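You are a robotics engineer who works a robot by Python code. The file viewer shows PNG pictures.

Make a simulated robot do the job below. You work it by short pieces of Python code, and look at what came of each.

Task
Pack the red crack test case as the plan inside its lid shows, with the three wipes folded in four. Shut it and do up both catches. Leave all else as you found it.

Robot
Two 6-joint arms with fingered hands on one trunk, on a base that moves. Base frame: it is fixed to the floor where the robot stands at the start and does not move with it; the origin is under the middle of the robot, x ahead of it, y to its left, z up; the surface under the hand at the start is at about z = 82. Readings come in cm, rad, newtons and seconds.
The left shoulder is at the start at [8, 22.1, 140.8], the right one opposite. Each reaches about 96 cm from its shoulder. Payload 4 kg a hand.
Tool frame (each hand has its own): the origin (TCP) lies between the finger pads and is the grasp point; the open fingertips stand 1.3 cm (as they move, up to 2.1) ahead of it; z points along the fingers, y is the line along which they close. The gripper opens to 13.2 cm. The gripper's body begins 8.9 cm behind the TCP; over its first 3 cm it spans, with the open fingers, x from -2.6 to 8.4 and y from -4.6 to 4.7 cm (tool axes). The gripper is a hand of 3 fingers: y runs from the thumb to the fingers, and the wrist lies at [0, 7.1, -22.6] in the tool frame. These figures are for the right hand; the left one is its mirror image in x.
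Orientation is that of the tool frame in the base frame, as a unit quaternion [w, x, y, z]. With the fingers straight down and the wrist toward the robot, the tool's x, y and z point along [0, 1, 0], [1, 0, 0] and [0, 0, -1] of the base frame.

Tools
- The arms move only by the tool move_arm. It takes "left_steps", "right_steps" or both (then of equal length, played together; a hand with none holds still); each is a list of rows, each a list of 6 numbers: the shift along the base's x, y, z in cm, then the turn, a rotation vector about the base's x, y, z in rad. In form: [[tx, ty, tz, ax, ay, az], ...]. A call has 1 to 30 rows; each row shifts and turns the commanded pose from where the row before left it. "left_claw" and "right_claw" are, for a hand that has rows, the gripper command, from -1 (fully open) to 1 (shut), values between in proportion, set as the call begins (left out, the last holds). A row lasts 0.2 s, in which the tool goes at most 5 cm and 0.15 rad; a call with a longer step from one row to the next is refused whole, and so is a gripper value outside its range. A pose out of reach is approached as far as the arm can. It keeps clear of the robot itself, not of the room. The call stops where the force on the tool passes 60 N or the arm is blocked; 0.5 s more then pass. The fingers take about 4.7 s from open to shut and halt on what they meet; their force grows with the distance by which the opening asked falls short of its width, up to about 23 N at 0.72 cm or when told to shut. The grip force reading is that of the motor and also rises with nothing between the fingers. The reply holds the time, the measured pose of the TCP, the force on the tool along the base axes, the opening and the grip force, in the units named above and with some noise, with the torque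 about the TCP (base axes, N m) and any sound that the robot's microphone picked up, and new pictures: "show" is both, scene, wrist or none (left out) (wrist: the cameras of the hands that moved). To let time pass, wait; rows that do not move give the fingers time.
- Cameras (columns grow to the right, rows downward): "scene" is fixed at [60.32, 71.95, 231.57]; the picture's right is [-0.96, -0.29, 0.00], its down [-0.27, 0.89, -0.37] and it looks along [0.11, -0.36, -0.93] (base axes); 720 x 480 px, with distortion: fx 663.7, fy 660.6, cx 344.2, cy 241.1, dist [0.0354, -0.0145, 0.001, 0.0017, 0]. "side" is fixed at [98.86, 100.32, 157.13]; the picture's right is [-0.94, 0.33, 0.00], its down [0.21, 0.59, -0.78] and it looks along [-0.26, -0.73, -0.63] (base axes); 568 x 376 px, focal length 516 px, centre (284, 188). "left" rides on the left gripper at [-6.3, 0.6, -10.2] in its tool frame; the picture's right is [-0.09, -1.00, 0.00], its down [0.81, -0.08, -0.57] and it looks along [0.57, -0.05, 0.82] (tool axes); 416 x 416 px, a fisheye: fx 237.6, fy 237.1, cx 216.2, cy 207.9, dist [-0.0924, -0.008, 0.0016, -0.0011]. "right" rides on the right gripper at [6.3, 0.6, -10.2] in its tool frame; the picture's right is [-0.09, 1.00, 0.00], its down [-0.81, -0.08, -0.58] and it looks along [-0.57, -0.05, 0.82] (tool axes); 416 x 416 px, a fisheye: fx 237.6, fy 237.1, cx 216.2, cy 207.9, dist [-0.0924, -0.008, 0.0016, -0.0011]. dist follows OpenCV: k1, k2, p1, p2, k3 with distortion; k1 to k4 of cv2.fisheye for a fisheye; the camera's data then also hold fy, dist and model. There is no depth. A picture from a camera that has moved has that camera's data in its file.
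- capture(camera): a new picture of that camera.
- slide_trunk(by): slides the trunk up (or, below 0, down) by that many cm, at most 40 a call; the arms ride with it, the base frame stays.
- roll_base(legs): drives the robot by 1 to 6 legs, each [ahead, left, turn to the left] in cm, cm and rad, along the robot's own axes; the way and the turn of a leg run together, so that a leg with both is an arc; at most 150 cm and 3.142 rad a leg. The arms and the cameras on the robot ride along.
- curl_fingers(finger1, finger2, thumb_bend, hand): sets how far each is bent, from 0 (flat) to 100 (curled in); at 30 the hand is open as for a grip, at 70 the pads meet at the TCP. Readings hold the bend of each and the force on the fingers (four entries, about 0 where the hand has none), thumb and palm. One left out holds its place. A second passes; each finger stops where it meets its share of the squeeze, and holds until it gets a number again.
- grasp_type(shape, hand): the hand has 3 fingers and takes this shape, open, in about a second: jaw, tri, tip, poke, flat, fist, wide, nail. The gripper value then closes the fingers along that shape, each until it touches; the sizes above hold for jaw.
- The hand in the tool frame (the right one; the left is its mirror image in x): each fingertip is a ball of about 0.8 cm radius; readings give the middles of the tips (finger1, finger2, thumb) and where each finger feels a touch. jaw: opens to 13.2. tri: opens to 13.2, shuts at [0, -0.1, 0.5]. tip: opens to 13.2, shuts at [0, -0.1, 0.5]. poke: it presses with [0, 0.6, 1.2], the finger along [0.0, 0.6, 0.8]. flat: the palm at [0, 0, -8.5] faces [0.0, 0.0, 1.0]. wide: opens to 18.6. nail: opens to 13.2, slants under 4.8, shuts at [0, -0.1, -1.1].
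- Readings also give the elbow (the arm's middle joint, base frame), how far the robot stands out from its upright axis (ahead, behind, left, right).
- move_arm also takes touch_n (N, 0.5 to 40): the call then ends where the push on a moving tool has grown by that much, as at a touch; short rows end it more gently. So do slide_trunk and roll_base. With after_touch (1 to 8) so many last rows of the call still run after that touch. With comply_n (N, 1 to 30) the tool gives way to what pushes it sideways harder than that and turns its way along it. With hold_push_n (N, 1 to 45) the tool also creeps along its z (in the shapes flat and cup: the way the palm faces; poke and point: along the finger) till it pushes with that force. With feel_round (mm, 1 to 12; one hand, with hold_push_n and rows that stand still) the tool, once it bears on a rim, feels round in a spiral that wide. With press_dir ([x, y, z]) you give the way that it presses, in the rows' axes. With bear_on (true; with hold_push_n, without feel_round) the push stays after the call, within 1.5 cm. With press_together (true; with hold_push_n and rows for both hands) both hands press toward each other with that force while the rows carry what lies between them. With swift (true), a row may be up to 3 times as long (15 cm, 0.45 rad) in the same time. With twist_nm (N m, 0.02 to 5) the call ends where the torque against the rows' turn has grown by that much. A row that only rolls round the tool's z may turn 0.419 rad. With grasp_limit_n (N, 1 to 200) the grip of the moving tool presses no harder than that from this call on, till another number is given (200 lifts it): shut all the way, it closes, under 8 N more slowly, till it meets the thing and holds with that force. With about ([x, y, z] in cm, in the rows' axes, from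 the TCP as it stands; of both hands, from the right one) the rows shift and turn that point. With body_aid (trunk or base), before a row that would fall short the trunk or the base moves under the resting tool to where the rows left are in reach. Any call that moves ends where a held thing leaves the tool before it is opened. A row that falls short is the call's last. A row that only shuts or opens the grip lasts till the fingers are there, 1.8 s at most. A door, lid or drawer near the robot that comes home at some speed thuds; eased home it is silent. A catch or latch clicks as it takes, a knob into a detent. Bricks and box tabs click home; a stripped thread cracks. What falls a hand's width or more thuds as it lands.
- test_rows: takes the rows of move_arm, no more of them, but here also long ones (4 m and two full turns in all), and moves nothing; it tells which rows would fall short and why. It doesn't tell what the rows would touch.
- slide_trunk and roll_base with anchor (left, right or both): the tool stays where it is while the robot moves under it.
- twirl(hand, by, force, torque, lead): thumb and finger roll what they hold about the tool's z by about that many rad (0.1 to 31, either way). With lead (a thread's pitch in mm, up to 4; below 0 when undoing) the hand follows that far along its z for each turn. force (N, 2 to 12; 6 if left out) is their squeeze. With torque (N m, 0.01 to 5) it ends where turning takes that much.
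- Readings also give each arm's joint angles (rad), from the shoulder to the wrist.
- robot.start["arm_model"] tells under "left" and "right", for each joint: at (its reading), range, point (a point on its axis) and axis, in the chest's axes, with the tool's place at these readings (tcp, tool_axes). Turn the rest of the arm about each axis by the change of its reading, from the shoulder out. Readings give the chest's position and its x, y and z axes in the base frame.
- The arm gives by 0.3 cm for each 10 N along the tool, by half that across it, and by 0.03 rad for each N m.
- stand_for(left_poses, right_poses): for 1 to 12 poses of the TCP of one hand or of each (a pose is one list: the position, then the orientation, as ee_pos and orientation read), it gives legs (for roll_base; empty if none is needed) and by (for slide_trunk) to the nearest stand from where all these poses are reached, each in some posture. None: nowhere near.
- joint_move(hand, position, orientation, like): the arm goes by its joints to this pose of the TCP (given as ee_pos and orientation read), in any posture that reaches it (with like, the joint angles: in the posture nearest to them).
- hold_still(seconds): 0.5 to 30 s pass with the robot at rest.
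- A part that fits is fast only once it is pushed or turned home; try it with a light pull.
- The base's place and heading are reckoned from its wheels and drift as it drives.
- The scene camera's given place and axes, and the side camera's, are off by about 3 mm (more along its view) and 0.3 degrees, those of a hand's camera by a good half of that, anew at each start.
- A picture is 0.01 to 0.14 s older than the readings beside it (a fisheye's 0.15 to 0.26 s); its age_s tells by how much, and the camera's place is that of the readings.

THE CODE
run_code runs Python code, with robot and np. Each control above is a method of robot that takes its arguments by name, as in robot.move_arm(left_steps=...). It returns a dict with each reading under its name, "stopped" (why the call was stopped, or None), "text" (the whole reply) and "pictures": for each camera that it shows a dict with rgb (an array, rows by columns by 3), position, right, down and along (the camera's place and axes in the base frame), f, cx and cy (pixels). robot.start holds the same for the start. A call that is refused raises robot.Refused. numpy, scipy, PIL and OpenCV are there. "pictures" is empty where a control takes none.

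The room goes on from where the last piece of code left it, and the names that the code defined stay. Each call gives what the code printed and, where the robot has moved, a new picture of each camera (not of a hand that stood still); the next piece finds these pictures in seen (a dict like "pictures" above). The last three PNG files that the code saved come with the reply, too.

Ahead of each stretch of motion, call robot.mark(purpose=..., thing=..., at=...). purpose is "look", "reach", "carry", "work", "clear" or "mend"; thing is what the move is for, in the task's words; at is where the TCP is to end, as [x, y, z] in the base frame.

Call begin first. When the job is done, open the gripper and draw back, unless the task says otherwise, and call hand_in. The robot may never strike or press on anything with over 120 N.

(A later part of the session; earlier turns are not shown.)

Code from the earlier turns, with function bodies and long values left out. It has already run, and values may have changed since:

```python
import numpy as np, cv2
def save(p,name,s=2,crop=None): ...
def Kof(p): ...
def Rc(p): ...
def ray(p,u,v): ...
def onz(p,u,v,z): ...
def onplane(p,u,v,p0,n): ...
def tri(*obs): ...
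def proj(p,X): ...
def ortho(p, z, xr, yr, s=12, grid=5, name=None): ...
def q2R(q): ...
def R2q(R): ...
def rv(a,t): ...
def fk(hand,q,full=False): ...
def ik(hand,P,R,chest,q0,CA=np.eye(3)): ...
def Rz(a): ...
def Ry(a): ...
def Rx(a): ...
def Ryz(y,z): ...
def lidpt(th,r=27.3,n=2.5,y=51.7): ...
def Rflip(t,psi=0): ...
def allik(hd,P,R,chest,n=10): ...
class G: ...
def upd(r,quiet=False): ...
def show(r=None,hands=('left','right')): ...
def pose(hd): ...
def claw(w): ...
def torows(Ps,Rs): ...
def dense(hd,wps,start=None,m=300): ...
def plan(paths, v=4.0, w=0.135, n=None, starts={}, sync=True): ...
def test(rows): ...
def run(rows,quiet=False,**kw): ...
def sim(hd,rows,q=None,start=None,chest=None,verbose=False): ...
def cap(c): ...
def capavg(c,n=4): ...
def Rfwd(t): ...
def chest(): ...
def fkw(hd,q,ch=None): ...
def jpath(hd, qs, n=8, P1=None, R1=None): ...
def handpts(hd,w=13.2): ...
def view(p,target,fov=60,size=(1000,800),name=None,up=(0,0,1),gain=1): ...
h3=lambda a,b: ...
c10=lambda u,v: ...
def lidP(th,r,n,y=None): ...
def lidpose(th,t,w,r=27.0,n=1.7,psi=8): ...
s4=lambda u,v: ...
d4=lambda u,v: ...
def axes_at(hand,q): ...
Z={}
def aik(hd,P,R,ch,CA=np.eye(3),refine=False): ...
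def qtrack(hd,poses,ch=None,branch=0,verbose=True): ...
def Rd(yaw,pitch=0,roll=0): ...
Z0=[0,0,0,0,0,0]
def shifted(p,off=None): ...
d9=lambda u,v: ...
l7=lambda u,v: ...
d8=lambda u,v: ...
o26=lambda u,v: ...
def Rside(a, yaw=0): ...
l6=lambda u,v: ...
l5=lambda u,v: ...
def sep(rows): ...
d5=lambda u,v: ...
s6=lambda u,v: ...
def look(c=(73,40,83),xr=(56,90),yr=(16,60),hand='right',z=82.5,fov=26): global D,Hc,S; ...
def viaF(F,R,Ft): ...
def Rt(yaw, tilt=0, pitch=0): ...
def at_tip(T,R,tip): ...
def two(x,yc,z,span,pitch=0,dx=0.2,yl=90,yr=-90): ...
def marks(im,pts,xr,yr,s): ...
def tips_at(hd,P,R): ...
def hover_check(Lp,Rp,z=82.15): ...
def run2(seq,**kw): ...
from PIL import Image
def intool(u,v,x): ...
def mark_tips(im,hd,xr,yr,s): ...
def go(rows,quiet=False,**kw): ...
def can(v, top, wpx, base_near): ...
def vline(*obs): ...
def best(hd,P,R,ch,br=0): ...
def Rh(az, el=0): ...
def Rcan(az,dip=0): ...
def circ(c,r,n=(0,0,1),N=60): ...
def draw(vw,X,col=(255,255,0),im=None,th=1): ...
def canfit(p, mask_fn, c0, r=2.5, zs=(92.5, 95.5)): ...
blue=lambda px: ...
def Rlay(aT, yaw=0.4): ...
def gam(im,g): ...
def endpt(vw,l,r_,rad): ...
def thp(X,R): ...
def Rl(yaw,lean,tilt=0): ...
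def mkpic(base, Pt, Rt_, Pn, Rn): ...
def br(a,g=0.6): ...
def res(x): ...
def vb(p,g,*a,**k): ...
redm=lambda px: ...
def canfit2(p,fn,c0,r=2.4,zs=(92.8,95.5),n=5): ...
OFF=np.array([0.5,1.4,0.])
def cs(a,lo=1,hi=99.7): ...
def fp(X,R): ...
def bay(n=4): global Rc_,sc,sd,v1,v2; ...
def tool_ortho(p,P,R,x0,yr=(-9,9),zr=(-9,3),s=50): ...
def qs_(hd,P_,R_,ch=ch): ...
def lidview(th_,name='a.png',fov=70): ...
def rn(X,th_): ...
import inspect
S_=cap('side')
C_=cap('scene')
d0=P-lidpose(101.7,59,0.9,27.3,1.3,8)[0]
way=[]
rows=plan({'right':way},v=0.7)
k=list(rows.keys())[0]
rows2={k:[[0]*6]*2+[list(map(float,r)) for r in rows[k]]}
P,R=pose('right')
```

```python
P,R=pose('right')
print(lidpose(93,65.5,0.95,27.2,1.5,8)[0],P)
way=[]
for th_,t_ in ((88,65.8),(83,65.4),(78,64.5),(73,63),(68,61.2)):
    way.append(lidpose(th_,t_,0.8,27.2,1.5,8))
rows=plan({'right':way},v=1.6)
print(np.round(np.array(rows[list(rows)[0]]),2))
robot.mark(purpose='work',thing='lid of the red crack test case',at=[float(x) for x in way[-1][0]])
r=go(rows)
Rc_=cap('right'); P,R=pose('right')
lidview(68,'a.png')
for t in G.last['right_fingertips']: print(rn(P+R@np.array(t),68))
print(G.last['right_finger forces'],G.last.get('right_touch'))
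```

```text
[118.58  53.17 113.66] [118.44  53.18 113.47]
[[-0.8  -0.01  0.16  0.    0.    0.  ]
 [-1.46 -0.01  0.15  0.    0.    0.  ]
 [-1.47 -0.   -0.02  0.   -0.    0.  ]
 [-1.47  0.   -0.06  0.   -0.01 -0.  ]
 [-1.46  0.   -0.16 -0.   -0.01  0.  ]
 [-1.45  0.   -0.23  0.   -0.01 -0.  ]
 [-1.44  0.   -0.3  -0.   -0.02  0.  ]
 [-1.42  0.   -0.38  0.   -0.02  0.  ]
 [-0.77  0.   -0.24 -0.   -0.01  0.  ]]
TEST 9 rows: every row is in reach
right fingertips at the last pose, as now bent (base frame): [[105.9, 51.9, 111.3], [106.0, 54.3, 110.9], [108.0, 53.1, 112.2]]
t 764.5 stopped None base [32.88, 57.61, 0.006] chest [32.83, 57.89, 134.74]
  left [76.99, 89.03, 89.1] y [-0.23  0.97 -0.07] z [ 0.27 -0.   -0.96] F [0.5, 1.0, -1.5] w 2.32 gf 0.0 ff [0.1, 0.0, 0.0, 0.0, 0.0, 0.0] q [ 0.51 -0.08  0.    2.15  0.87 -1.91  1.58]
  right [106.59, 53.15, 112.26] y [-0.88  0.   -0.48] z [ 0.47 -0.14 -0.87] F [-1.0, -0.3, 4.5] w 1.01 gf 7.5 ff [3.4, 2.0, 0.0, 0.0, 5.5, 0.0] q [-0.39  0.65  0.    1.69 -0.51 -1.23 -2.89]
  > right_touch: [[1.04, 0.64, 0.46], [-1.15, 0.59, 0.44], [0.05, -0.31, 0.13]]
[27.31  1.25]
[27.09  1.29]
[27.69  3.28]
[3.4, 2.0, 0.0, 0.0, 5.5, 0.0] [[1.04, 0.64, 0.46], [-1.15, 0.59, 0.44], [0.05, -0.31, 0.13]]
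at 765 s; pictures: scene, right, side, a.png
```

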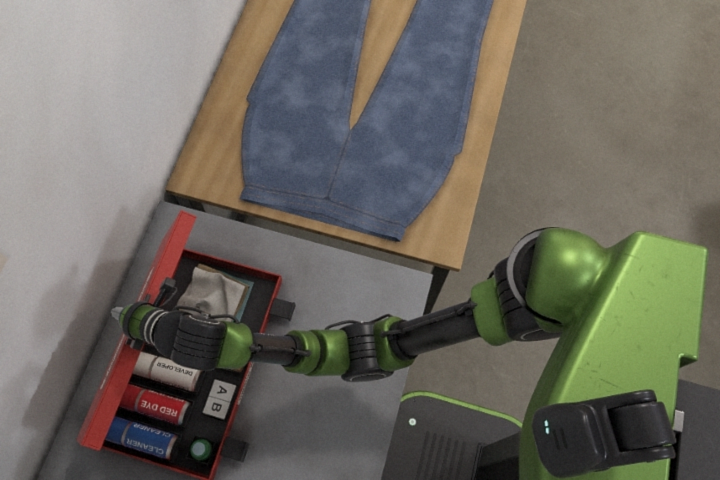

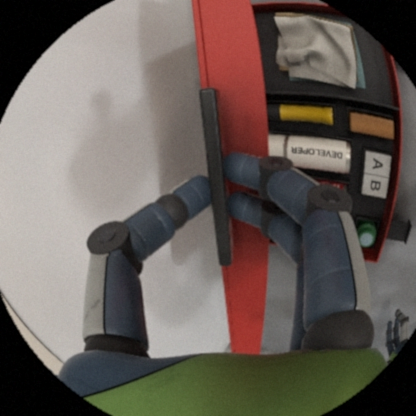

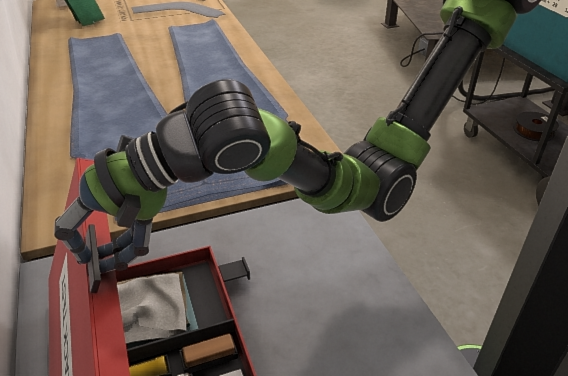

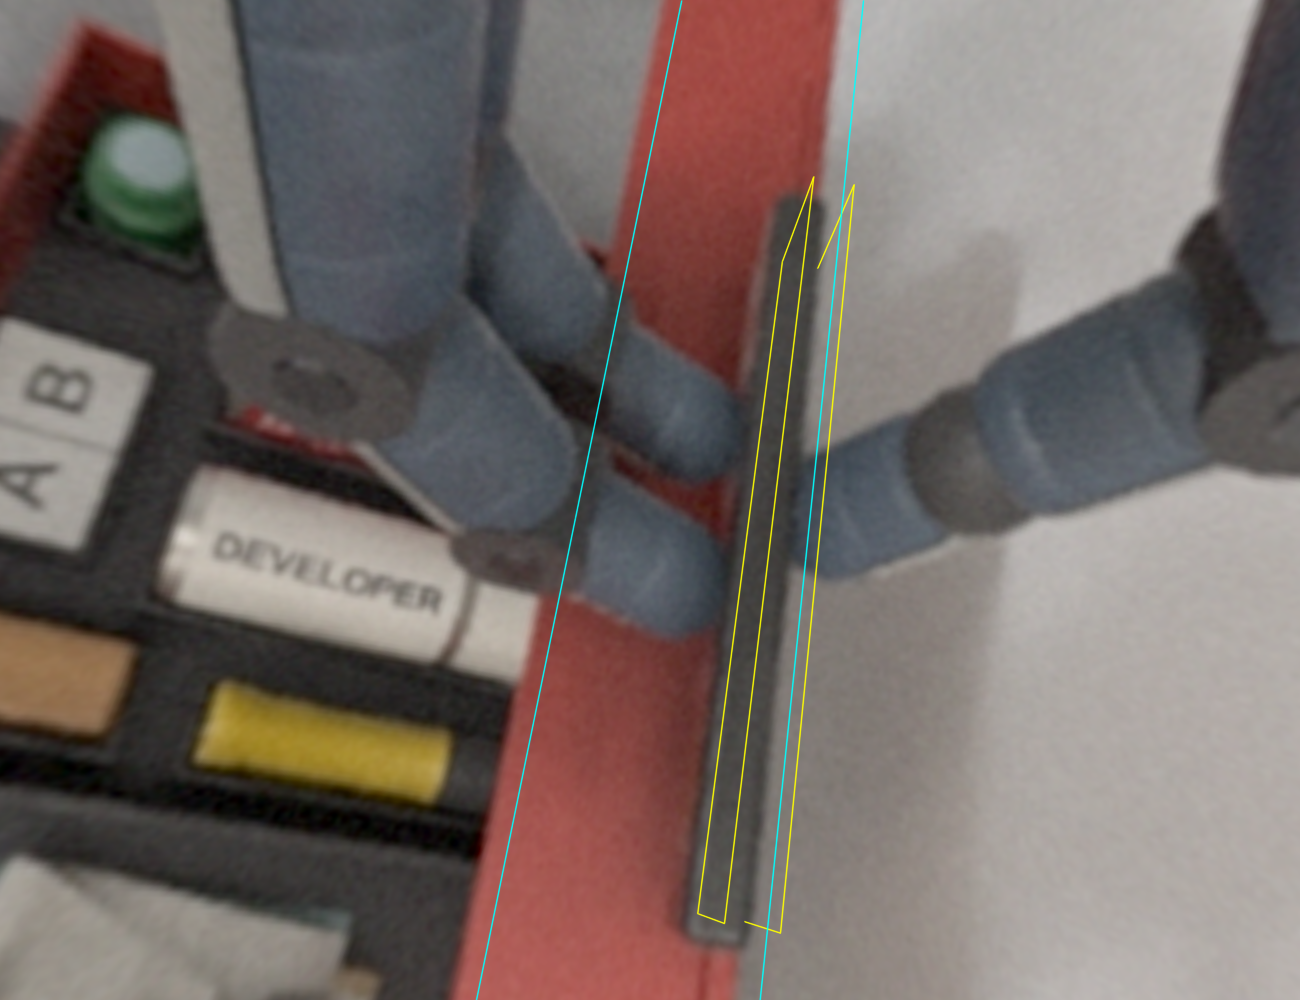

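```python
P,R=pose('right')
w_=1.7
way=[lidpose(th_,t_,w_,27.25,1.65,8) for th_,t_ in ((60,58),(52,54.8),(44,51.6),(36,48.4),(28,45.2),(20,42),(13,39.5),(7,37.3))]
rows1=plan({'right':way},v=2.8)
k=list(rows1)[0]
print(np.round(np.array(rows1[k]),2))
pe,Re=lidpose(0,35,w_,27.25,1.45,8)
rowsB=plan({'right':[lidpose(3.5,36.1,w_,27.25,1.6,8),(pe,Re)]},v=0.6,starts={'right':way[-1]})
print(np.round(np.array(rowsB[k]),2))
rows={k:[list(map(float,x)) for x in rows1[k]]+[list(map(float,x)) for x in rowsB[k]]}
print(len(rows[k])); t=test(rows)
print(P+np.array(rows[k])[:,:3].sum(0),pe)
```

```text
[[-1.37  0.01 -0.37  0.   -0.03  0.  ]
 [-2.37  0.01 -0.93  0.   -0.05  0.  ]
 [-2.22  0.   -1.29  0.   -0.04  0.  ]
 [-2.1   0.   -1.47  0.   -0.04  0.  ]
 [-1.95  0.   -1.65 -0.   -0.04 -0.  ]
 [-1.79  0.   -1.83 -0.   -0.04  0.  ]
 [-1.61  0.   -1.99  0.   -0.04 -0.  ]
 [-1.42  0.   -2.13  0.   -0.04 -0.  ]
 [-1.22  0.   -2.26 -0.   -0.04  0.  ]
 [-0.99  0.   -2.36  0.   -0.03 -0.  ]
 [-0.76  0.   -2.44 -0.   -0.03 -0.  ]
 [-0.33  0.   -1.37 -0.   -0.02  0.  ]]
[[-0.06  0.   -0.31 -0.   -0.   -0.  ]
 [-0.11  0.   -0.57  0.   -0.01 -0.  ]
 [-0.09  0.   -0.57 -0.   -0.01  0.  ]
 [-0.07  0.   -0.57  0.   -0.01 -0.  ]
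 [-0.06  0.   -0.57 -0.   -0.01  0.  ]
 [-0.05  0.   -0.58  0.   -0.01 -0.  ]
 [-0.02  0.   -0.32 -0.   -0.   -0.  ]]
19
TEST 19 rows: every row is in reach
right fingertips at the last pose, as now bent (base frame): [[87.7, 51.9, 87.2], [87.9, 54.3, 87.1], [88.8, 53.2, 89.0]]
[87.99 53.17 88.69] [87.99 53.17 88.69]
at 765 s; pictures: scene, side
```

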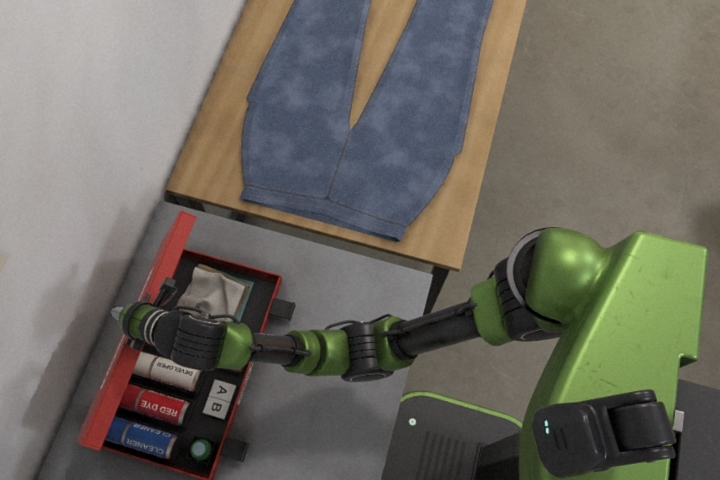

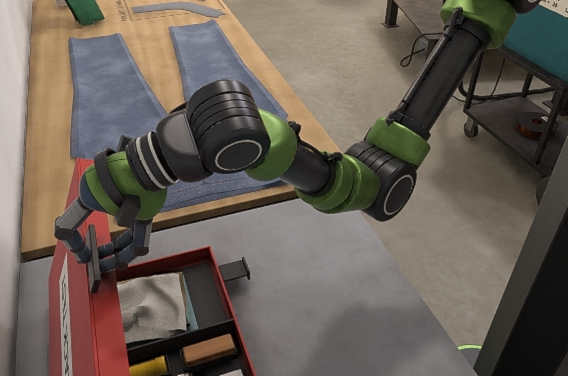

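```python
robot.mark(purpose='work',thing='lid of the red crack test case',at=[float(x) for x in pe])
r=go(rows,right_claw=claw(w_),grasp_limit_n=15)
print(r['text'][:300]); print([l for l in r['text'].split('\n') if 'sound' in l or 'hear' in l])
Rc_=cap('right'); P,R=pose('right')
lidview(0,'a.png',fov=90)
for t in G.last['right_fingertips']: print(rn(P+R@np.array(t),0))
print(G.last['right_finger forces'],G.last.get('right_touch'))
```

```text
TEST 19 rows: every row is in reach
right fingertips at the last pose, as now bent (base frame): [[87.7, 51.9, 87.2], [87.9, 54.3, 87.1], [88.8, 53.2, 89.0]]
t 768.9 stopped None base [32.88, 57.61, 0.006] chest [32.73, 57.84, 134.75]
  left [77.0, 89.0, 89.08] y [-0.23  0.97 -0.07] z [ 0.27 -0.   -0.96] F [1.4, 0.7, -1.8] w 2.32 gf 0.1 ff [0.1, 0.0, 0.0, 0.1, 0.1, 0.0] q [ 0.5  -0.08  0.    2.15  0.87 -1.91  1.58]
  right [88.03, 53.12, 88.61] y [-0.57 -0.   -0.82] z [ 0.81 -0.14 -0.56] F [-2.7, -0.3, 5.4] w 1.76 gf 0.0 ff [1.8, 0.1, 0.0, 0.0, 6.1, 0.0] q [-0.69 -0.16  0.    1.79 -1.64 -0.79 -1.64]
  > right_touch: [[1.15, 0.79, 0.11], -, [-0.06, -0.89, 0.66]]
clock: 768.9
left_ee_pos: [77.0, 89.0, 89.08]
left_orientation: [0.137, -0.12, 0.983, -0.017]
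left_contact_force: [1.4, 0.7, -1.8]
left_moment: [-0.14, 0.11, -0.09]
left_gripper_width: 2.32
left_gripper_force: 0.1
left_shape: tip
left_bend: [63.0, 63.0, 63.0]
left_finger forces: [0.1, 0.0, 0.0, 0.1,
[]
[27.29  1.7 ]
[27.03  1.55]
[25.55  4.06]
[1.8, 0.1, 0.0, 0.0, 6.1, 0.0] [[1.15, 0.79, 0.11], None, [-0.06, -0.89, 0.66]]
at 769 s; pictures: scene, right, side, a.png
```

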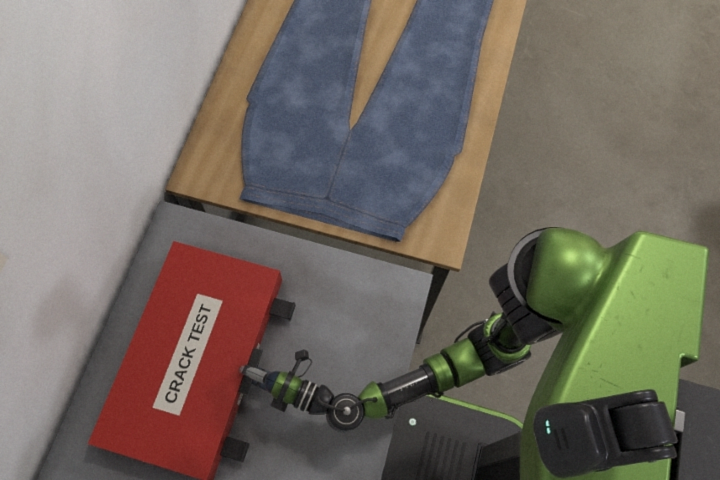

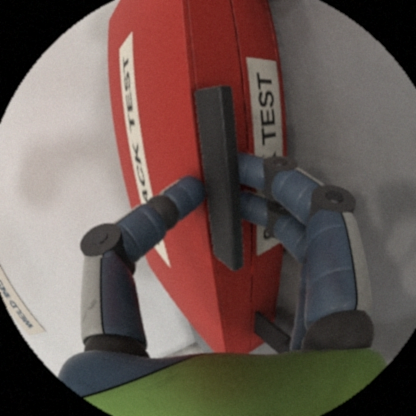

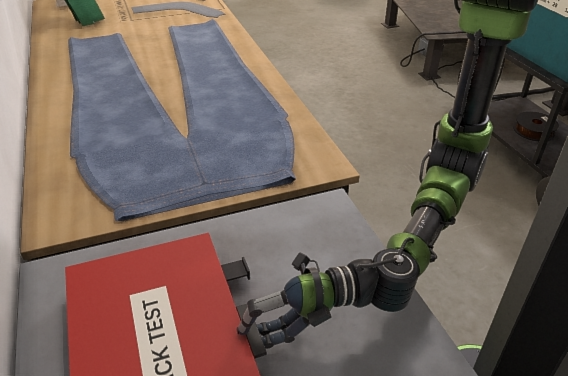

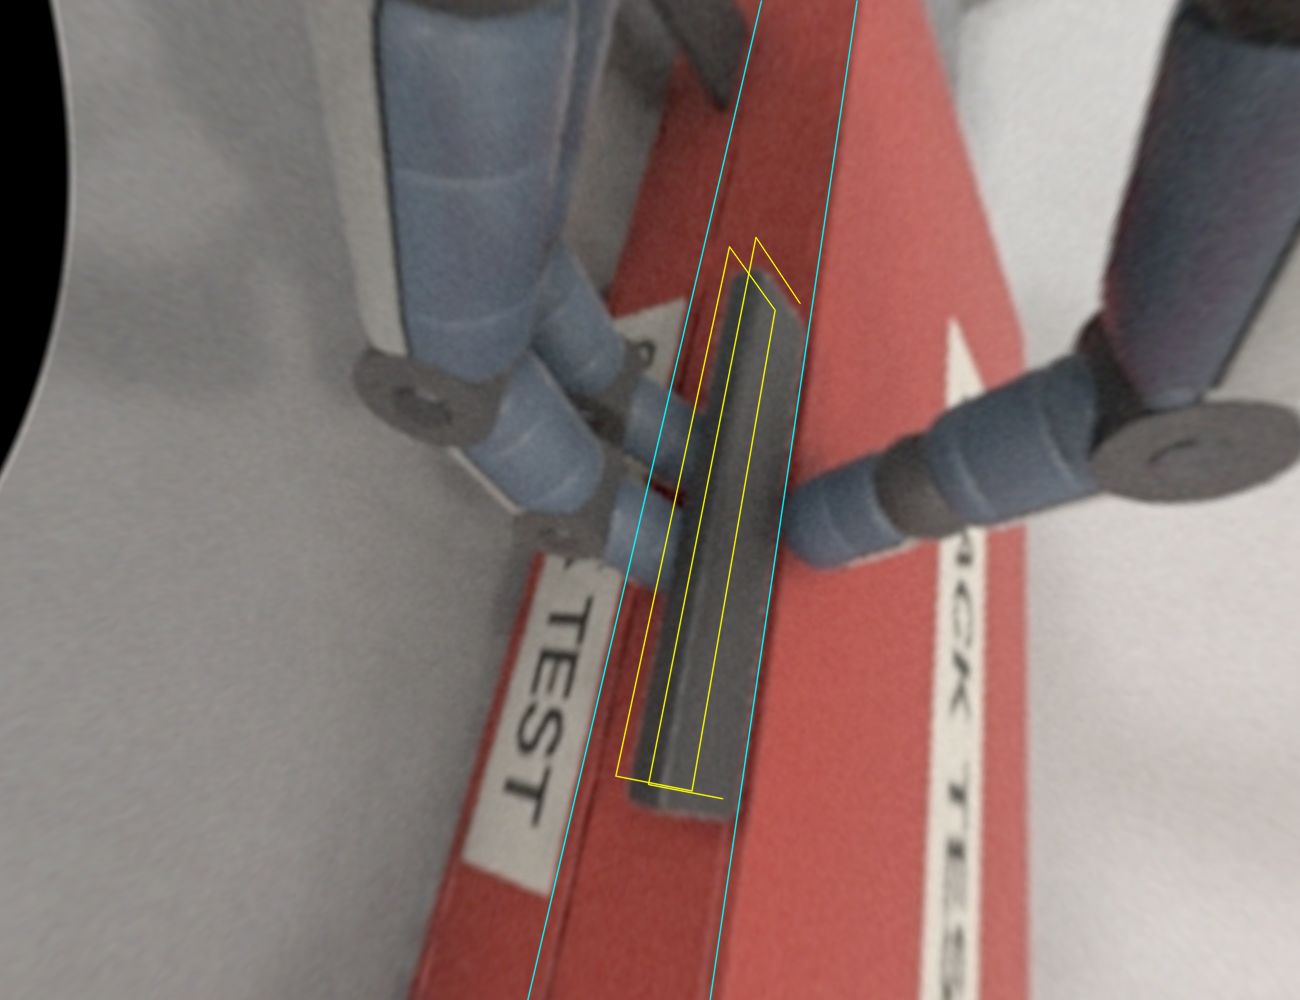

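```python
Rc_=capavg('right',4); S_=capavg('side',6); C_=capavg('scene',6); Lc_=capavg('left',4)
print(OFF)
v1=vb(Rc_,0.7,[88.6,50,86],fov=100,size=(1400,900),name='a.png',up=(0,0,1))
v2=vb(S_,0.7,[87,37.1,85.5],fov=10,size=(1000,800),name='b.png',up=(0,0,1))
v3=vb(Lc_,0.7,[87,68.7,85.5],fov=50,size=(1200,900),name='c.png',up=(0,0,1))
print(Lc_['position'],Lc_['along'],Rc_['position'])
```

```text
[0.5 1.4 0. ]
[ 80.01  91.13 100.55] [-0.3  -0.19 -0.93] [78.68 48.36 94.5 ]
at 769 s; pictures: a.png, b.png, c.png
```

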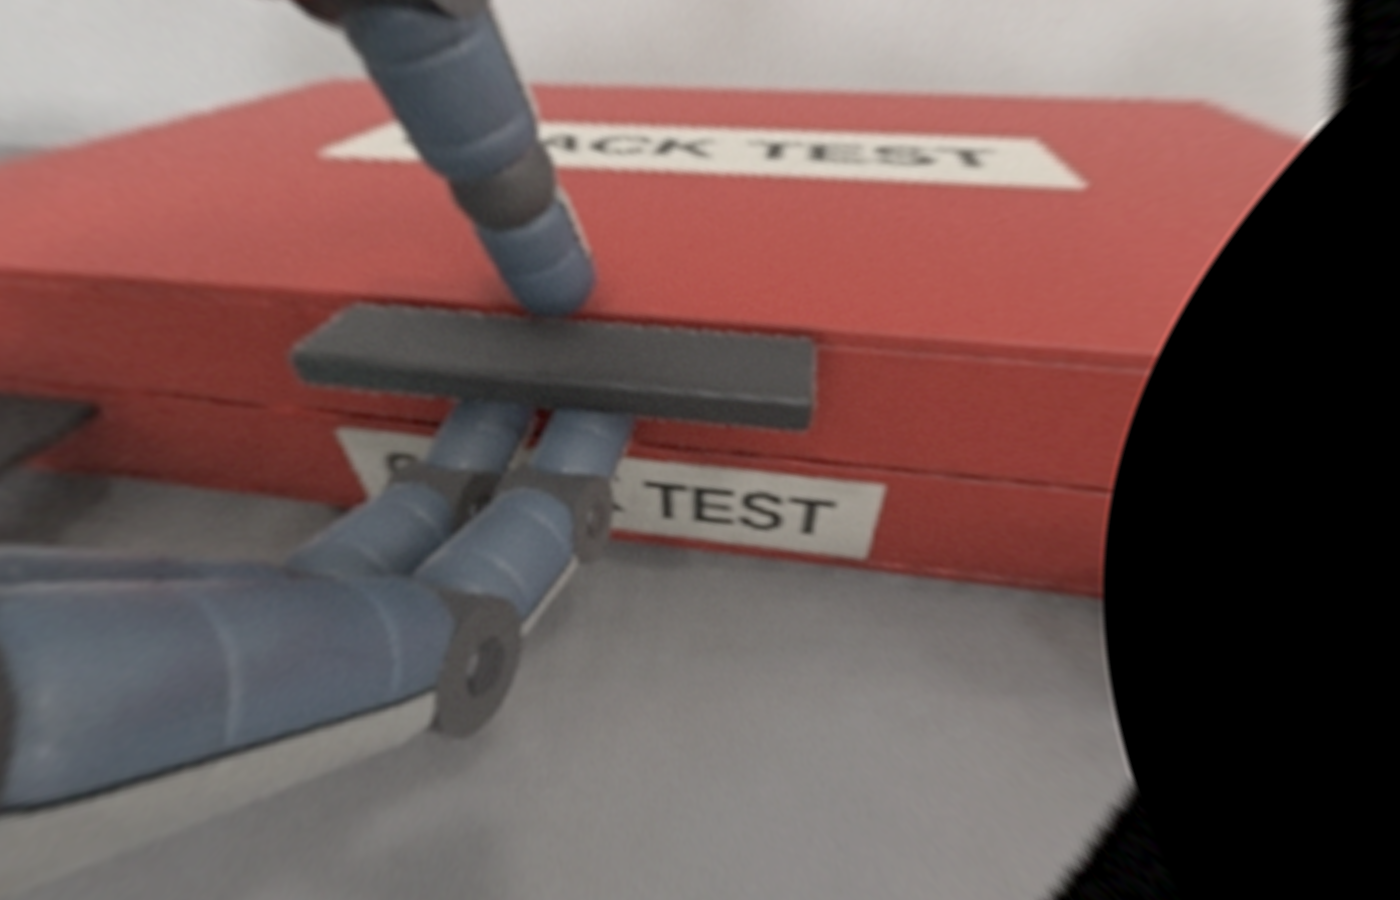

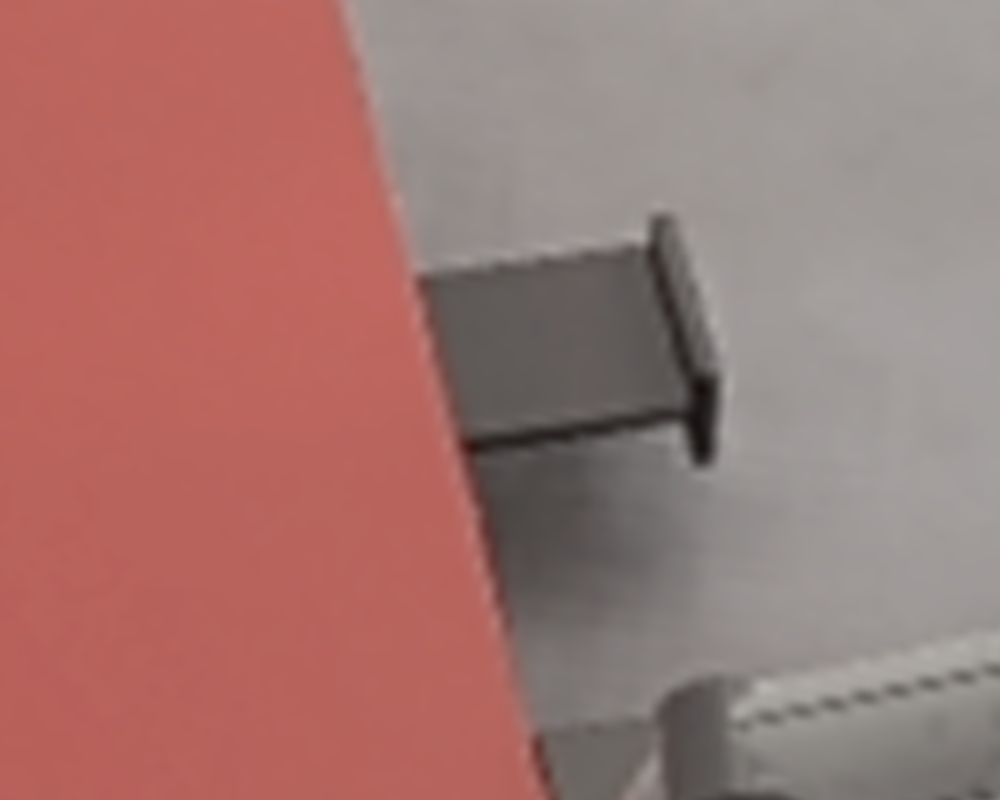

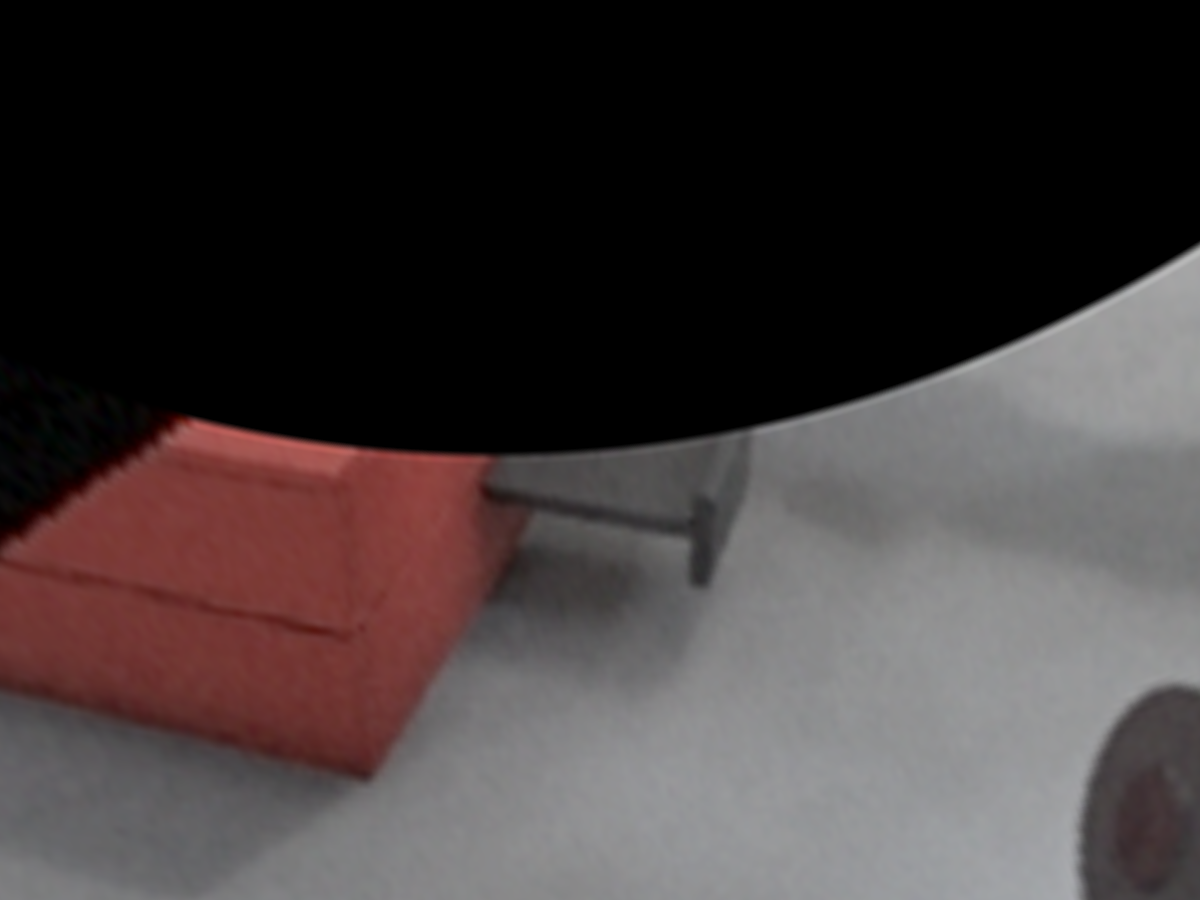

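```python
def ony(v,u,w,y):
    o,d=ray(v,u,w) if isinstance(ray(v,u,w),tuple) else (np.array(v['position']),ray(v,u,w))
    return np.array(o)+np.array(d)*(y-o[1])/d[1]
print(onz(v3,372,777,Z0) , Z0)
yc=onz(v3,372,777,Z0)[1]
print('seam',ony(v3,352,633,yc),'top',ony(v3,354,452,yc), 'wall top',ony(v3,345,488,yc))
for y_ in (70.3,70.6,70.9):
    print(y_,[np.round(ony(v3,*p,y_),2) for p in ((485,486),(485,499),(692,521),(692,534),(695,497),(715,499),(691,584),(709,587))])
print('side', [np.round(ony(v2,*p,39.0),2) for p in ((467,437),(470,452),(688,410),(690,425),(700,378),(720,375),(692,465),(713,462))])
print(np.array(S_['position']))
# top view
o=ortho(C_,85.3,(80,92),(30,76),25,1,'b.png')
```

```text
Traceback (most recent call last):
  File "code316", line 4, in <module>
    print(onz(v3,372,777,Z0) , Z0)
          ~~~^^^^^^^^^^^^^^^
ValueError: operands could not be broadcast together with shapes (3,) (6,)
at 769 s; pictures: none, as the robot has not moved
```

```python
print(Z0,Z)
print(ray(v3,372,777))
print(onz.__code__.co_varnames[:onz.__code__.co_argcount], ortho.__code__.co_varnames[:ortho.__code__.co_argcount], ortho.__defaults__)
def ony(v,u,w,y):
    rr=ray(v,u,w)
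    if isinstance(rr,tuple): o,d=rr
    else: o,d=np.array(v['position']),rr
    return np.array(o)+np.array(d)*(y-o[1])/d[1]
c0=onz(v3,372,777,82.0); print(c0)
yc=c0[1]
print('seam',ony(v3,352,633,yc),'top',ony(v3,354,452,yc), 'wall top',ony(v3,345,488,yc))
for y_ in (70.3,70.6,70.9):
    print(y_,[np.round(ony(v3,*p,y_),2)[[0,2]].tolist() for p in ((485,486),(485,499),(692,521),(692,534),(695,497),(715,499),(691,584),(709,587))])
print('side', [np.round(ony(v2,*p,39.0),2)[[0,2]].tolist() for p in ((467,437),(470,452),(688,410),(690,425),(700,378),(720,375),(692,465),(713,462))])
print(np.array(S_['position']))
```

```text
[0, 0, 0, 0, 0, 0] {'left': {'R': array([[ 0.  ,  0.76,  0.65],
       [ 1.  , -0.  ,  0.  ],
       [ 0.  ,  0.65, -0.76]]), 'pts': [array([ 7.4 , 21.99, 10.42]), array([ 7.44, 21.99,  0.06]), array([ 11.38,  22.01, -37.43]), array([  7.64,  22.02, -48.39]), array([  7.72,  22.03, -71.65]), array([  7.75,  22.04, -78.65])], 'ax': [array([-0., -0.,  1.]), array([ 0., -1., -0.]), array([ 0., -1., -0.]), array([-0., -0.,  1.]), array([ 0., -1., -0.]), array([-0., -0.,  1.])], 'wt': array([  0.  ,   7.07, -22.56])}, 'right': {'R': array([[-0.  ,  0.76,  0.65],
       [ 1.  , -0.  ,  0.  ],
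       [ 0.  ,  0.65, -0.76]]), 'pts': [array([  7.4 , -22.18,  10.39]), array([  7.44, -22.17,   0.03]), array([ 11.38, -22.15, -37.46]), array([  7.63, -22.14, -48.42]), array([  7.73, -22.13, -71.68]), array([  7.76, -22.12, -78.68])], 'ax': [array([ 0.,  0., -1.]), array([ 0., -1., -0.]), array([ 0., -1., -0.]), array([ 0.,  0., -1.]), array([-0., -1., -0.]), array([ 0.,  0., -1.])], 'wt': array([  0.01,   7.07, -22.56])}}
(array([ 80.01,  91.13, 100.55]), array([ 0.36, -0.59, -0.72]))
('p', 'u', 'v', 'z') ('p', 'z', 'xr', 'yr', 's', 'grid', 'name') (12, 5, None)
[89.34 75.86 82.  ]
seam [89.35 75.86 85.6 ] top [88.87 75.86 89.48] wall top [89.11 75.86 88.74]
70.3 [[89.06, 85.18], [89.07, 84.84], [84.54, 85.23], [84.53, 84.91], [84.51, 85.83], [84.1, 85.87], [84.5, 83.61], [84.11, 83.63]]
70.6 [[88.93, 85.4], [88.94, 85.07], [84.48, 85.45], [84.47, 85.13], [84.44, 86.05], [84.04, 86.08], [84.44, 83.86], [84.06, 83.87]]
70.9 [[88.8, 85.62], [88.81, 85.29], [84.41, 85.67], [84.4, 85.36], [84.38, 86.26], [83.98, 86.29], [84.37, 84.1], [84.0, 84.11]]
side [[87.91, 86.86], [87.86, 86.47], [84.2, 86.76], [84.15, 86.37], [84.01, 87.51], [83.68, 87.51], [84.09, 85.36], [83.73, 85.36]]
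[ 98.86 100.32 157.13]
at 769 s; pictures: none, as the robot has not moved
```

```python
P,R=pose('right')
im=np.array(Rc_['rgb']).clip(0,255).astype(np.uint8)
Image.fromarray(im[120:380,40:400]).resize((1440,1040),Image.BICUBIC).save('a.png')
print(G.last['right_fingertips'],G.last['right_bend'])
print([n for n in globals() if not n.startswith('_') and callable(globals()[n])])
```

```text
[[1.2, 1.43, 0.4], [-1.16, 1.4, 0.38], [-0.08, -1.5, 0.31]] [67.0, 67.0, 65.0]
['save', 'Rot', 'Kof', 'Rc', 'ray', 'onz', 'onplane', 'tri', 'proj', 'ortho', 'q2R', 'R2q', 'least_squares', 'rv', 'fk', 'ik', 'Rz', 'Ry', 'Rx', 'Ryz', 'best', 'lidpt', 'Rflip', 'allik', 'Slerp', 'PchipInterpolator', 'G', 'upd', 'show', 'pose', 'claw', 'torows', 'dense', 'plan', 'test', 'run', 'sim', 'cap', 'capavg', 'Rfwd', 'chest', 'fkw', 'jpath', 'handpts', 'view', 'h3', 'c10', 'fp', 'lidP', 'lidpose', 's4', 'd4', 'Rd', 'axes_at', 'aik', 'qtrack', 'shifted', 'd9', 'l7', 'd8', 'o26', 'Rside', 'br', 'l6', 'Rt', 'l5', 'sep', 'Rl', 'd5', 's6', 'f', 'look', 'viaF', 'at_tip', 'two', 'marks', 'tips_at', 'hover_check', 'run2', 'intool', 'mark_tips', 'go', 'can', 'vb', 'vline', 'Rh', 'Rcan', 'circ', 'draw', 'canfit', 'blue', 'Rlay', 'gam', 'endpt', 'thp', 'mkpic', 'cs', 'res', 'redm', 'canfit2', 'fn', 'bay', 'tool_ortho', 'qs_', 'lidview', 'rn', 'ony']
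at 769 s; pictures: a.png
```

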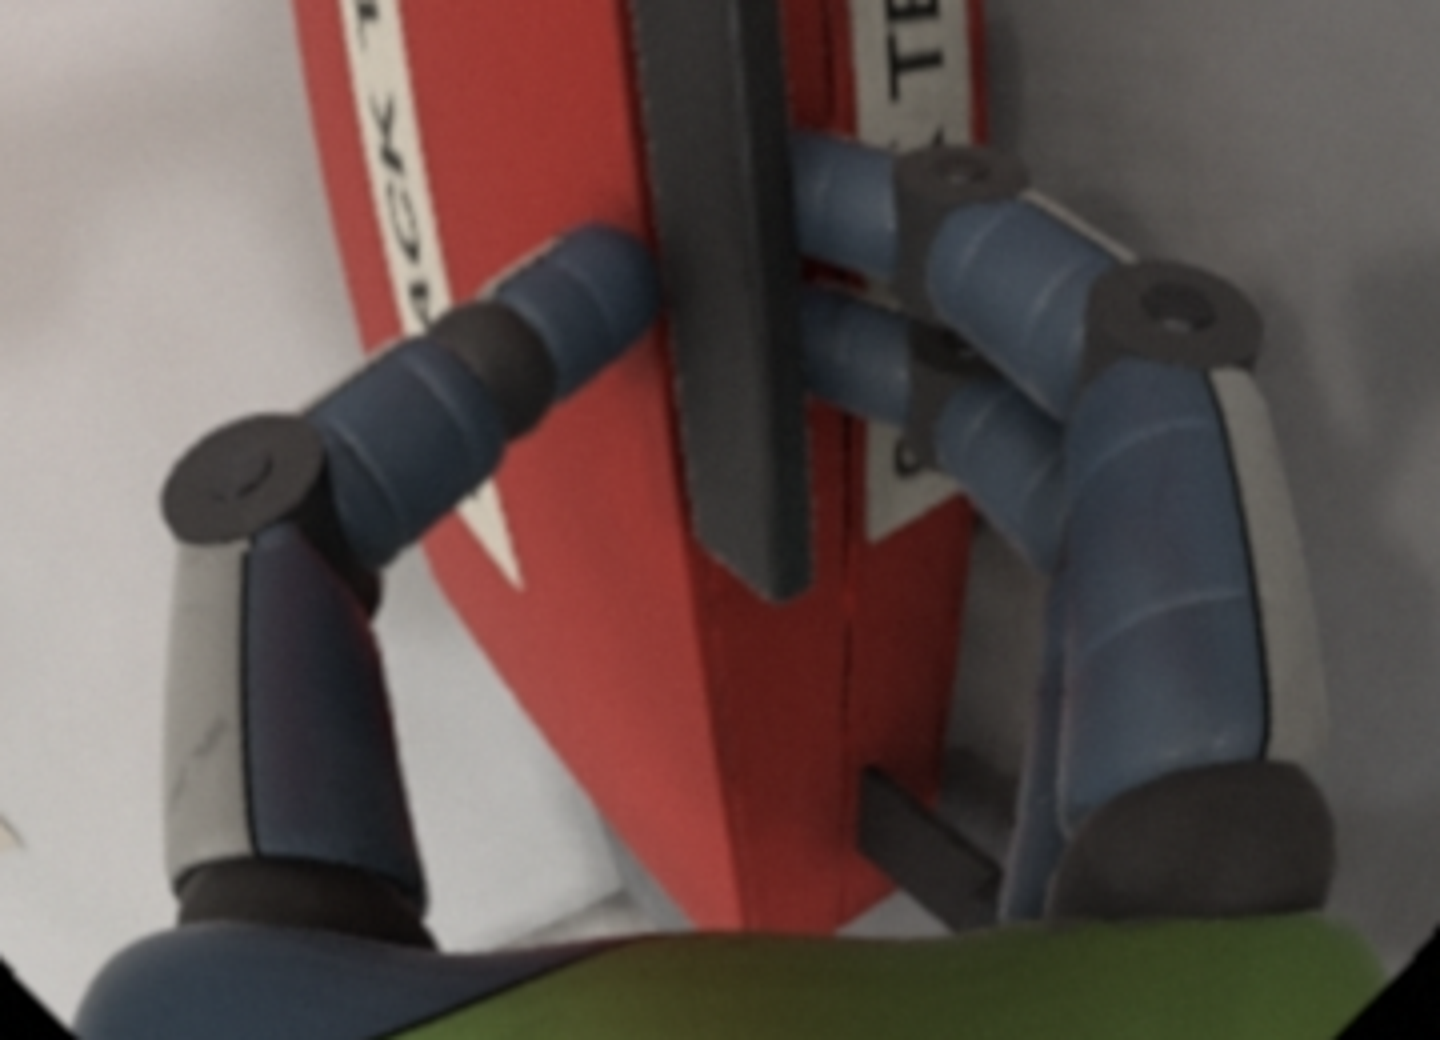

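```python
def intl(u,v,xt):
    o,d=ray(Rc_,40+(u+.5)/4-.5,120+(v+.5)/4-.5)
    o=R.T@(o-P); d=R.T@d
    return np.round(o+d*(xt-o[0])/d[0],2)
for xt in (2.0,2.1,2.2):
    print(xt,'DIP',intl(965,172,xt),'PIP',intl(1178,308,xt),'MCP',intl(1230,800,xt))
print('thumb',intl(240,478,1.0))
import itertools
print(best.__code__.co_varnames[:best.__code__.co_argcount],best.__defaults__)
print(chest())
for yc_ in (37.1,68.7):
  for t_ in (40,50,60,70):
    out=[]
    for psi in (-8,0,4,8,15):
        Rr=Rflip(t_,psi); ok=[]
        for b in ((84.7,yc_,83.0),(87.9,yc_,88.6)):
            p=np.array(b)-Rr@np.array([0,4,.8])
            try:
                bb=best('right',p,Rr,chest(),0)
                ok.append(None if bb is None else (round(float(bb[0]),2) if isinstance(bb,tuple) else bb))
            except Exception as e: ok.append(str(e))
        out.append((psi,ok))
    print(yc_,t_,out)
```

```text
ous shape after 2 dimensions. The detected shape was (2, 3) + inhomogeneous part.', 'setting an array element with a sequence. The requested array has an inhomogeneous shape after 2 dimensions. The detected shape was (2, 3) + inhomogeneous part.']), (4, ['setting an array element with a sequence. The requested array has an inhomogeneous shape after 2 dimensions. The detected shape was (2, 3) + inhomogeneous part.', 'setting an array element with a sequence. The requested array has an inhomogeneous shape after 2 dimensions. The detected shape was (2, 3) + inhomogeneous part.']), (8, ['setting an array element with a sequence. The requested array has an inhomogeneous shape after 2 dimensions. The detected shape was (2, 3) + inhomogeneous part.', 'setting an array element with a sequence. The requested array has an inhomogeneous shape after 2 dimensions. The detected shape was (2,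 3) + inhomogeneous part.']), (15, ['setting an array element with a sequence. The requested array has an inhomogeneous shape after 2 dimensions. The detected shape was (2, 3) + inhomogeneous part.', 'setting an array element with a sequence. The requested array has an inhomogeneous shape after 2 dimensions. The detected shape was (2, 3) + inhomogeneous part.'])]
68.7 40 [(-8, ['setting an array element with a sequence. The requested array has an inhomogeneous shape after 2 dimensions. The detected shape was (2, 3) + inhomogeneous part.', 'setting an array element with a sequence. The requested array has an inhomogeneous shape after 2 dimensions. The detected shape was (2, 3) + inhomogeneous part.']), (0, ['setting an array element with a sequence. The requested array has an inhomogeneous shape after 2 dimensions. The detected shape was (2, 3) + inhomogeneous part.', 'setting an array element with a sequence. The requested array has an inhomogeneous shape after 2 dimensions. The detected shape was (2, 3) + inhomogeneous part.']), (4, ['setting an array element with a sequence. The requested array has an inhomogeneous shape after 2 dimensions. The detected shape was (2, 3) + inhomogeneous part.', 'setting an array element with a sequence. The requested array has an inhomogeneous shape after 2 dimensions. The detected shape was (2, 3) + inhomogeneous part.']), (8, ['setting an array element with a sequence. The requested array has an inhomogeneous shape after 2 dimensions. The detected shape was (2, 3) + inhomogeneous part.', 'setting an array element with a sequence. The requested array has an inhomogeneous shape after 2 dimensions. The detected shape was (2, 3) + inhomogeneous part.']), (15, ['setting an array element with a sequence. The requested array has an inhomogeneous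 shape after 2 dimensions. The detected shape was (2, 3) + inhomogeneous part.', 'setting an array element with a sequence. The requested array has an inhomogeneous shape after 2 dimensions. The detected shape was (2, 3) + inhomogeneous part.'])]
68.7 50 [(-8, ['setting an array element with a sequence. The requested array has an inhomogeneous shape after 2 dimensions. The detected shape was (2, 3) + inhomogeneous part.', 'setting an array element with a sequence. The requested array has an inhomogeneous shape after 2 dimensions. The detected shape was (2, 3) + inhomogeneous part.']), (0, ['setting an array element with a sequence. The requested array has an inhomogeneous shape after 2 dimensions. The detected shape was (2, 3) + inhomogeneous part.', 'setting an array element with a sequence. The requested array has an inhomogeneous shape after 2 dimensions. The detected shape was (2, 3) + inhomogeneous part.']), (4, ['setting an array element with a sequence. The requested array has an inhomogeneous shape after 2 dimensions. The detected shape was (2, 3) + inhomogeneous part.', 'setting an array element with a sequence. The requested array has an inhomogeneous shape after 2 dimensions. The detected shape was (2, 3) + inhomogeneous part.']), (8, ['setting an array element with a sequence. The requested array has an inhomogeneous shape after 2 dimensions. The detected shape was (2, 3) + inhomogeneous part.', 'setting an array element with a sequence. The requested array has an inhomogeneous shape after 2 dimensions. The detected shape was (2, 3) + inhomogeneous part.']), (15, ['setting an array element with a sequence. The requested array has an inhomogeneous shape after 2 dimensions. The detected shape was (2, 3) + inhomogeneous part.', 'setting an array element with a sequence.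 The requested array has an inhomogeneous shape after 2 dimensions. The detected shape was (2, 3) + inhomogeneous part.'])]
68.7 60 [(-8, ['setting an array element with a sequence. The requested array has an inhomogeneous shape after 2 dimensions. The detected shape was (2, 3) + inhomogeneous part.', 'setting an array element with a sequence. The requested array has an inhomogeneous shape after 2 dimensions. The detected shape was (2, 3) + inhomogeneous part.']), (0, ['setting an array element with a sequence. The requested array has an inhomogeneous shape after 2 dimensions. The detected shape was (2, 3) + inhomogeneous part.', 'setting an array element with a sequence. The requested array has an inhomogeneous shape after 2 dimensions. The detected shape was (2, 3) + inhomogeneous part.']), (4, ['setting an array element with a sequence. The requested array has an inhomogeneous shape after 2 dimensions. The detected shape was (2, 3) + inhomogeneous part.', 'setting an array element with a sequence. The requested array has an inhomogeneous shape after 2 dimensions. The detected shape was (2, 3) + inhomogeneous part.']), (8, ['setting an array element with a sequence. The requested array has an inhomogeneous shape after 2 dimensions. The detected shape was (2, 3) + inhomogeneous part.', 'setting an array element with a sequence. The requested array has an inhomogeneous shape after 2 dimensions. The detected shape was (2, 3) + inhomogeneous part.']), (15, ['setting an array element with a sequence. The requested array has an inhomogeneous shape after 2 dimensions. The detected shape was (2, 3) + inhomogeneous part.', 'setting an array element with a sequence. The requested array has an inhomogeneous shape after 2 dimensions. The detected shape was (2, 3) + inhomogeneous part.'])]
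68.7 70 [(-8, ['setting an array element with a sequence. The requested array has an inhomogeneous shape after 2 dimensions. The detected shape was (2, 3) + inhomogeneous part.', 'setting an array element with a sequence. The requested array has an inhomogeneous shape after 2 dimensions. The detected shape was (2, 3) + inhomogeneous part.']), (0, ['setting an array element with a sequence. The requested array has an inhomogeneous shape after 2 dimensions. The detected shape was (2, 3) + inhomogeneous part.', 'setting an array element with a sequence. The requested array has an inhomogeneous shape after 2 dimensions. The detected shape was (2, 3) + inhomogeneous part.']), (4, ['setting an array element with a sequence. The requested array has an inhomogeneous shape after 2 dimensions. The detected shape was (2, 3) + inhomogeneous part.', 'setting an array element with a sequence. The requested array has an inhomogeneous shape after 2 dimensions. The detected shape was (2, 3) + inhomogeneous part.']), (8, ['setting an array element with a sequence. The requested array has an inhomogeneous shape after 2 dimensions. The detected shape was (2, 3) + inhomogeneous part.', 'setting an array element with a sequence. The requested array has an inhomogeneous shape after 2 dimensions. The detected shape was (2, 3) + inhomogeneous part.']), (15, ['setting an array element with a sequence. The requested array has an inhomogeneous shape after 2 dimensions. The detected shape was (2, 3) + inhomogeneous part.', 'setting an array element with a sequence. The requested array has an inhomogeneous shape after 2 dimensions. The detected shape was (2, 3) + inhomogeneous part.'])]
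at 769 s; pictures: none, as the robot has not moved
```

```python
for xt in (2.0,2.2):
    print(xt,'DIP',intl(965,172,xt),'PIP',intl(1178,308,xt),'MCP',intl(1230,800,xt))
print('thumb',intl(240,478,1.0))
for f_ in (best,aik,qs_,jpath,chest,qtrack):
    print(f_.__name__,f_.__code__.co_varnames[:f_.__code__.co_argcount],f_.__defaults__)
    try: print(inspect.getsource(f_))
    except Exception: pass
print(chest())
```

```text
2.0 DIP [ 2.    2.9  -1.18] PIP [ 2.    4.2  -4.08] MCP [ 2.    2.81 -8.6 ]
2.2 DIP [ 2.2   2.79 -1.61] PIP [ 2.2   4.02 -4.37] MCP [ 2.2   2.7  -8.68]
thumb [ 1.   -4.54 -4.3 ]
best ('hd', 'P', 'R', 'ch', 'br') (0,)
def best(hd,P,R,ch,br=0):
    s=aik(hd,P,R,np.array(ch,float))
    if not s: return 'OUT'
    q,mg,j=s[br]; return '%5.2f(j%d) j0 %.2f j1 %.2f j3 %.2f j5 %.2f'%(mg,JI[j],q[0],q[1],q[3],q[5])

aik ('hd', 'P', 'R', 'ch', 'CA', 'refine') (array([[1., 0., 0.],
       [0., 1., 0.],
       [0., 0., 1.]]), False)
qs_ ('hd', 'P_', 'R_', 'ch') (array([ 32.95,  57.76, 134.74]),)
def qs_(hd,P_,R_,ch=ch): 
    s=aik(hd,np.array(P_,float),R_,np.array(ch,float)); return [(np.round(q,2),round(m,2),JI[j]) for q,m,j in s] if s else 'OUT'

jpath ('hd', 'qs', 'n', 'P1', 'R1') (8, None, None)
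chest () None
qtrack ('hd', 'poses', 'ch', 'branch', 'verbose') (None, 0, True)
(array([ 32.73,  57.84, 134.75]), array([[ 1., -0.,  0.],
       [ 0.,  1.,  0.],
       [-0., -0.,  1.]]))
at 769 s; pictures: none, as the robot has not moved
```

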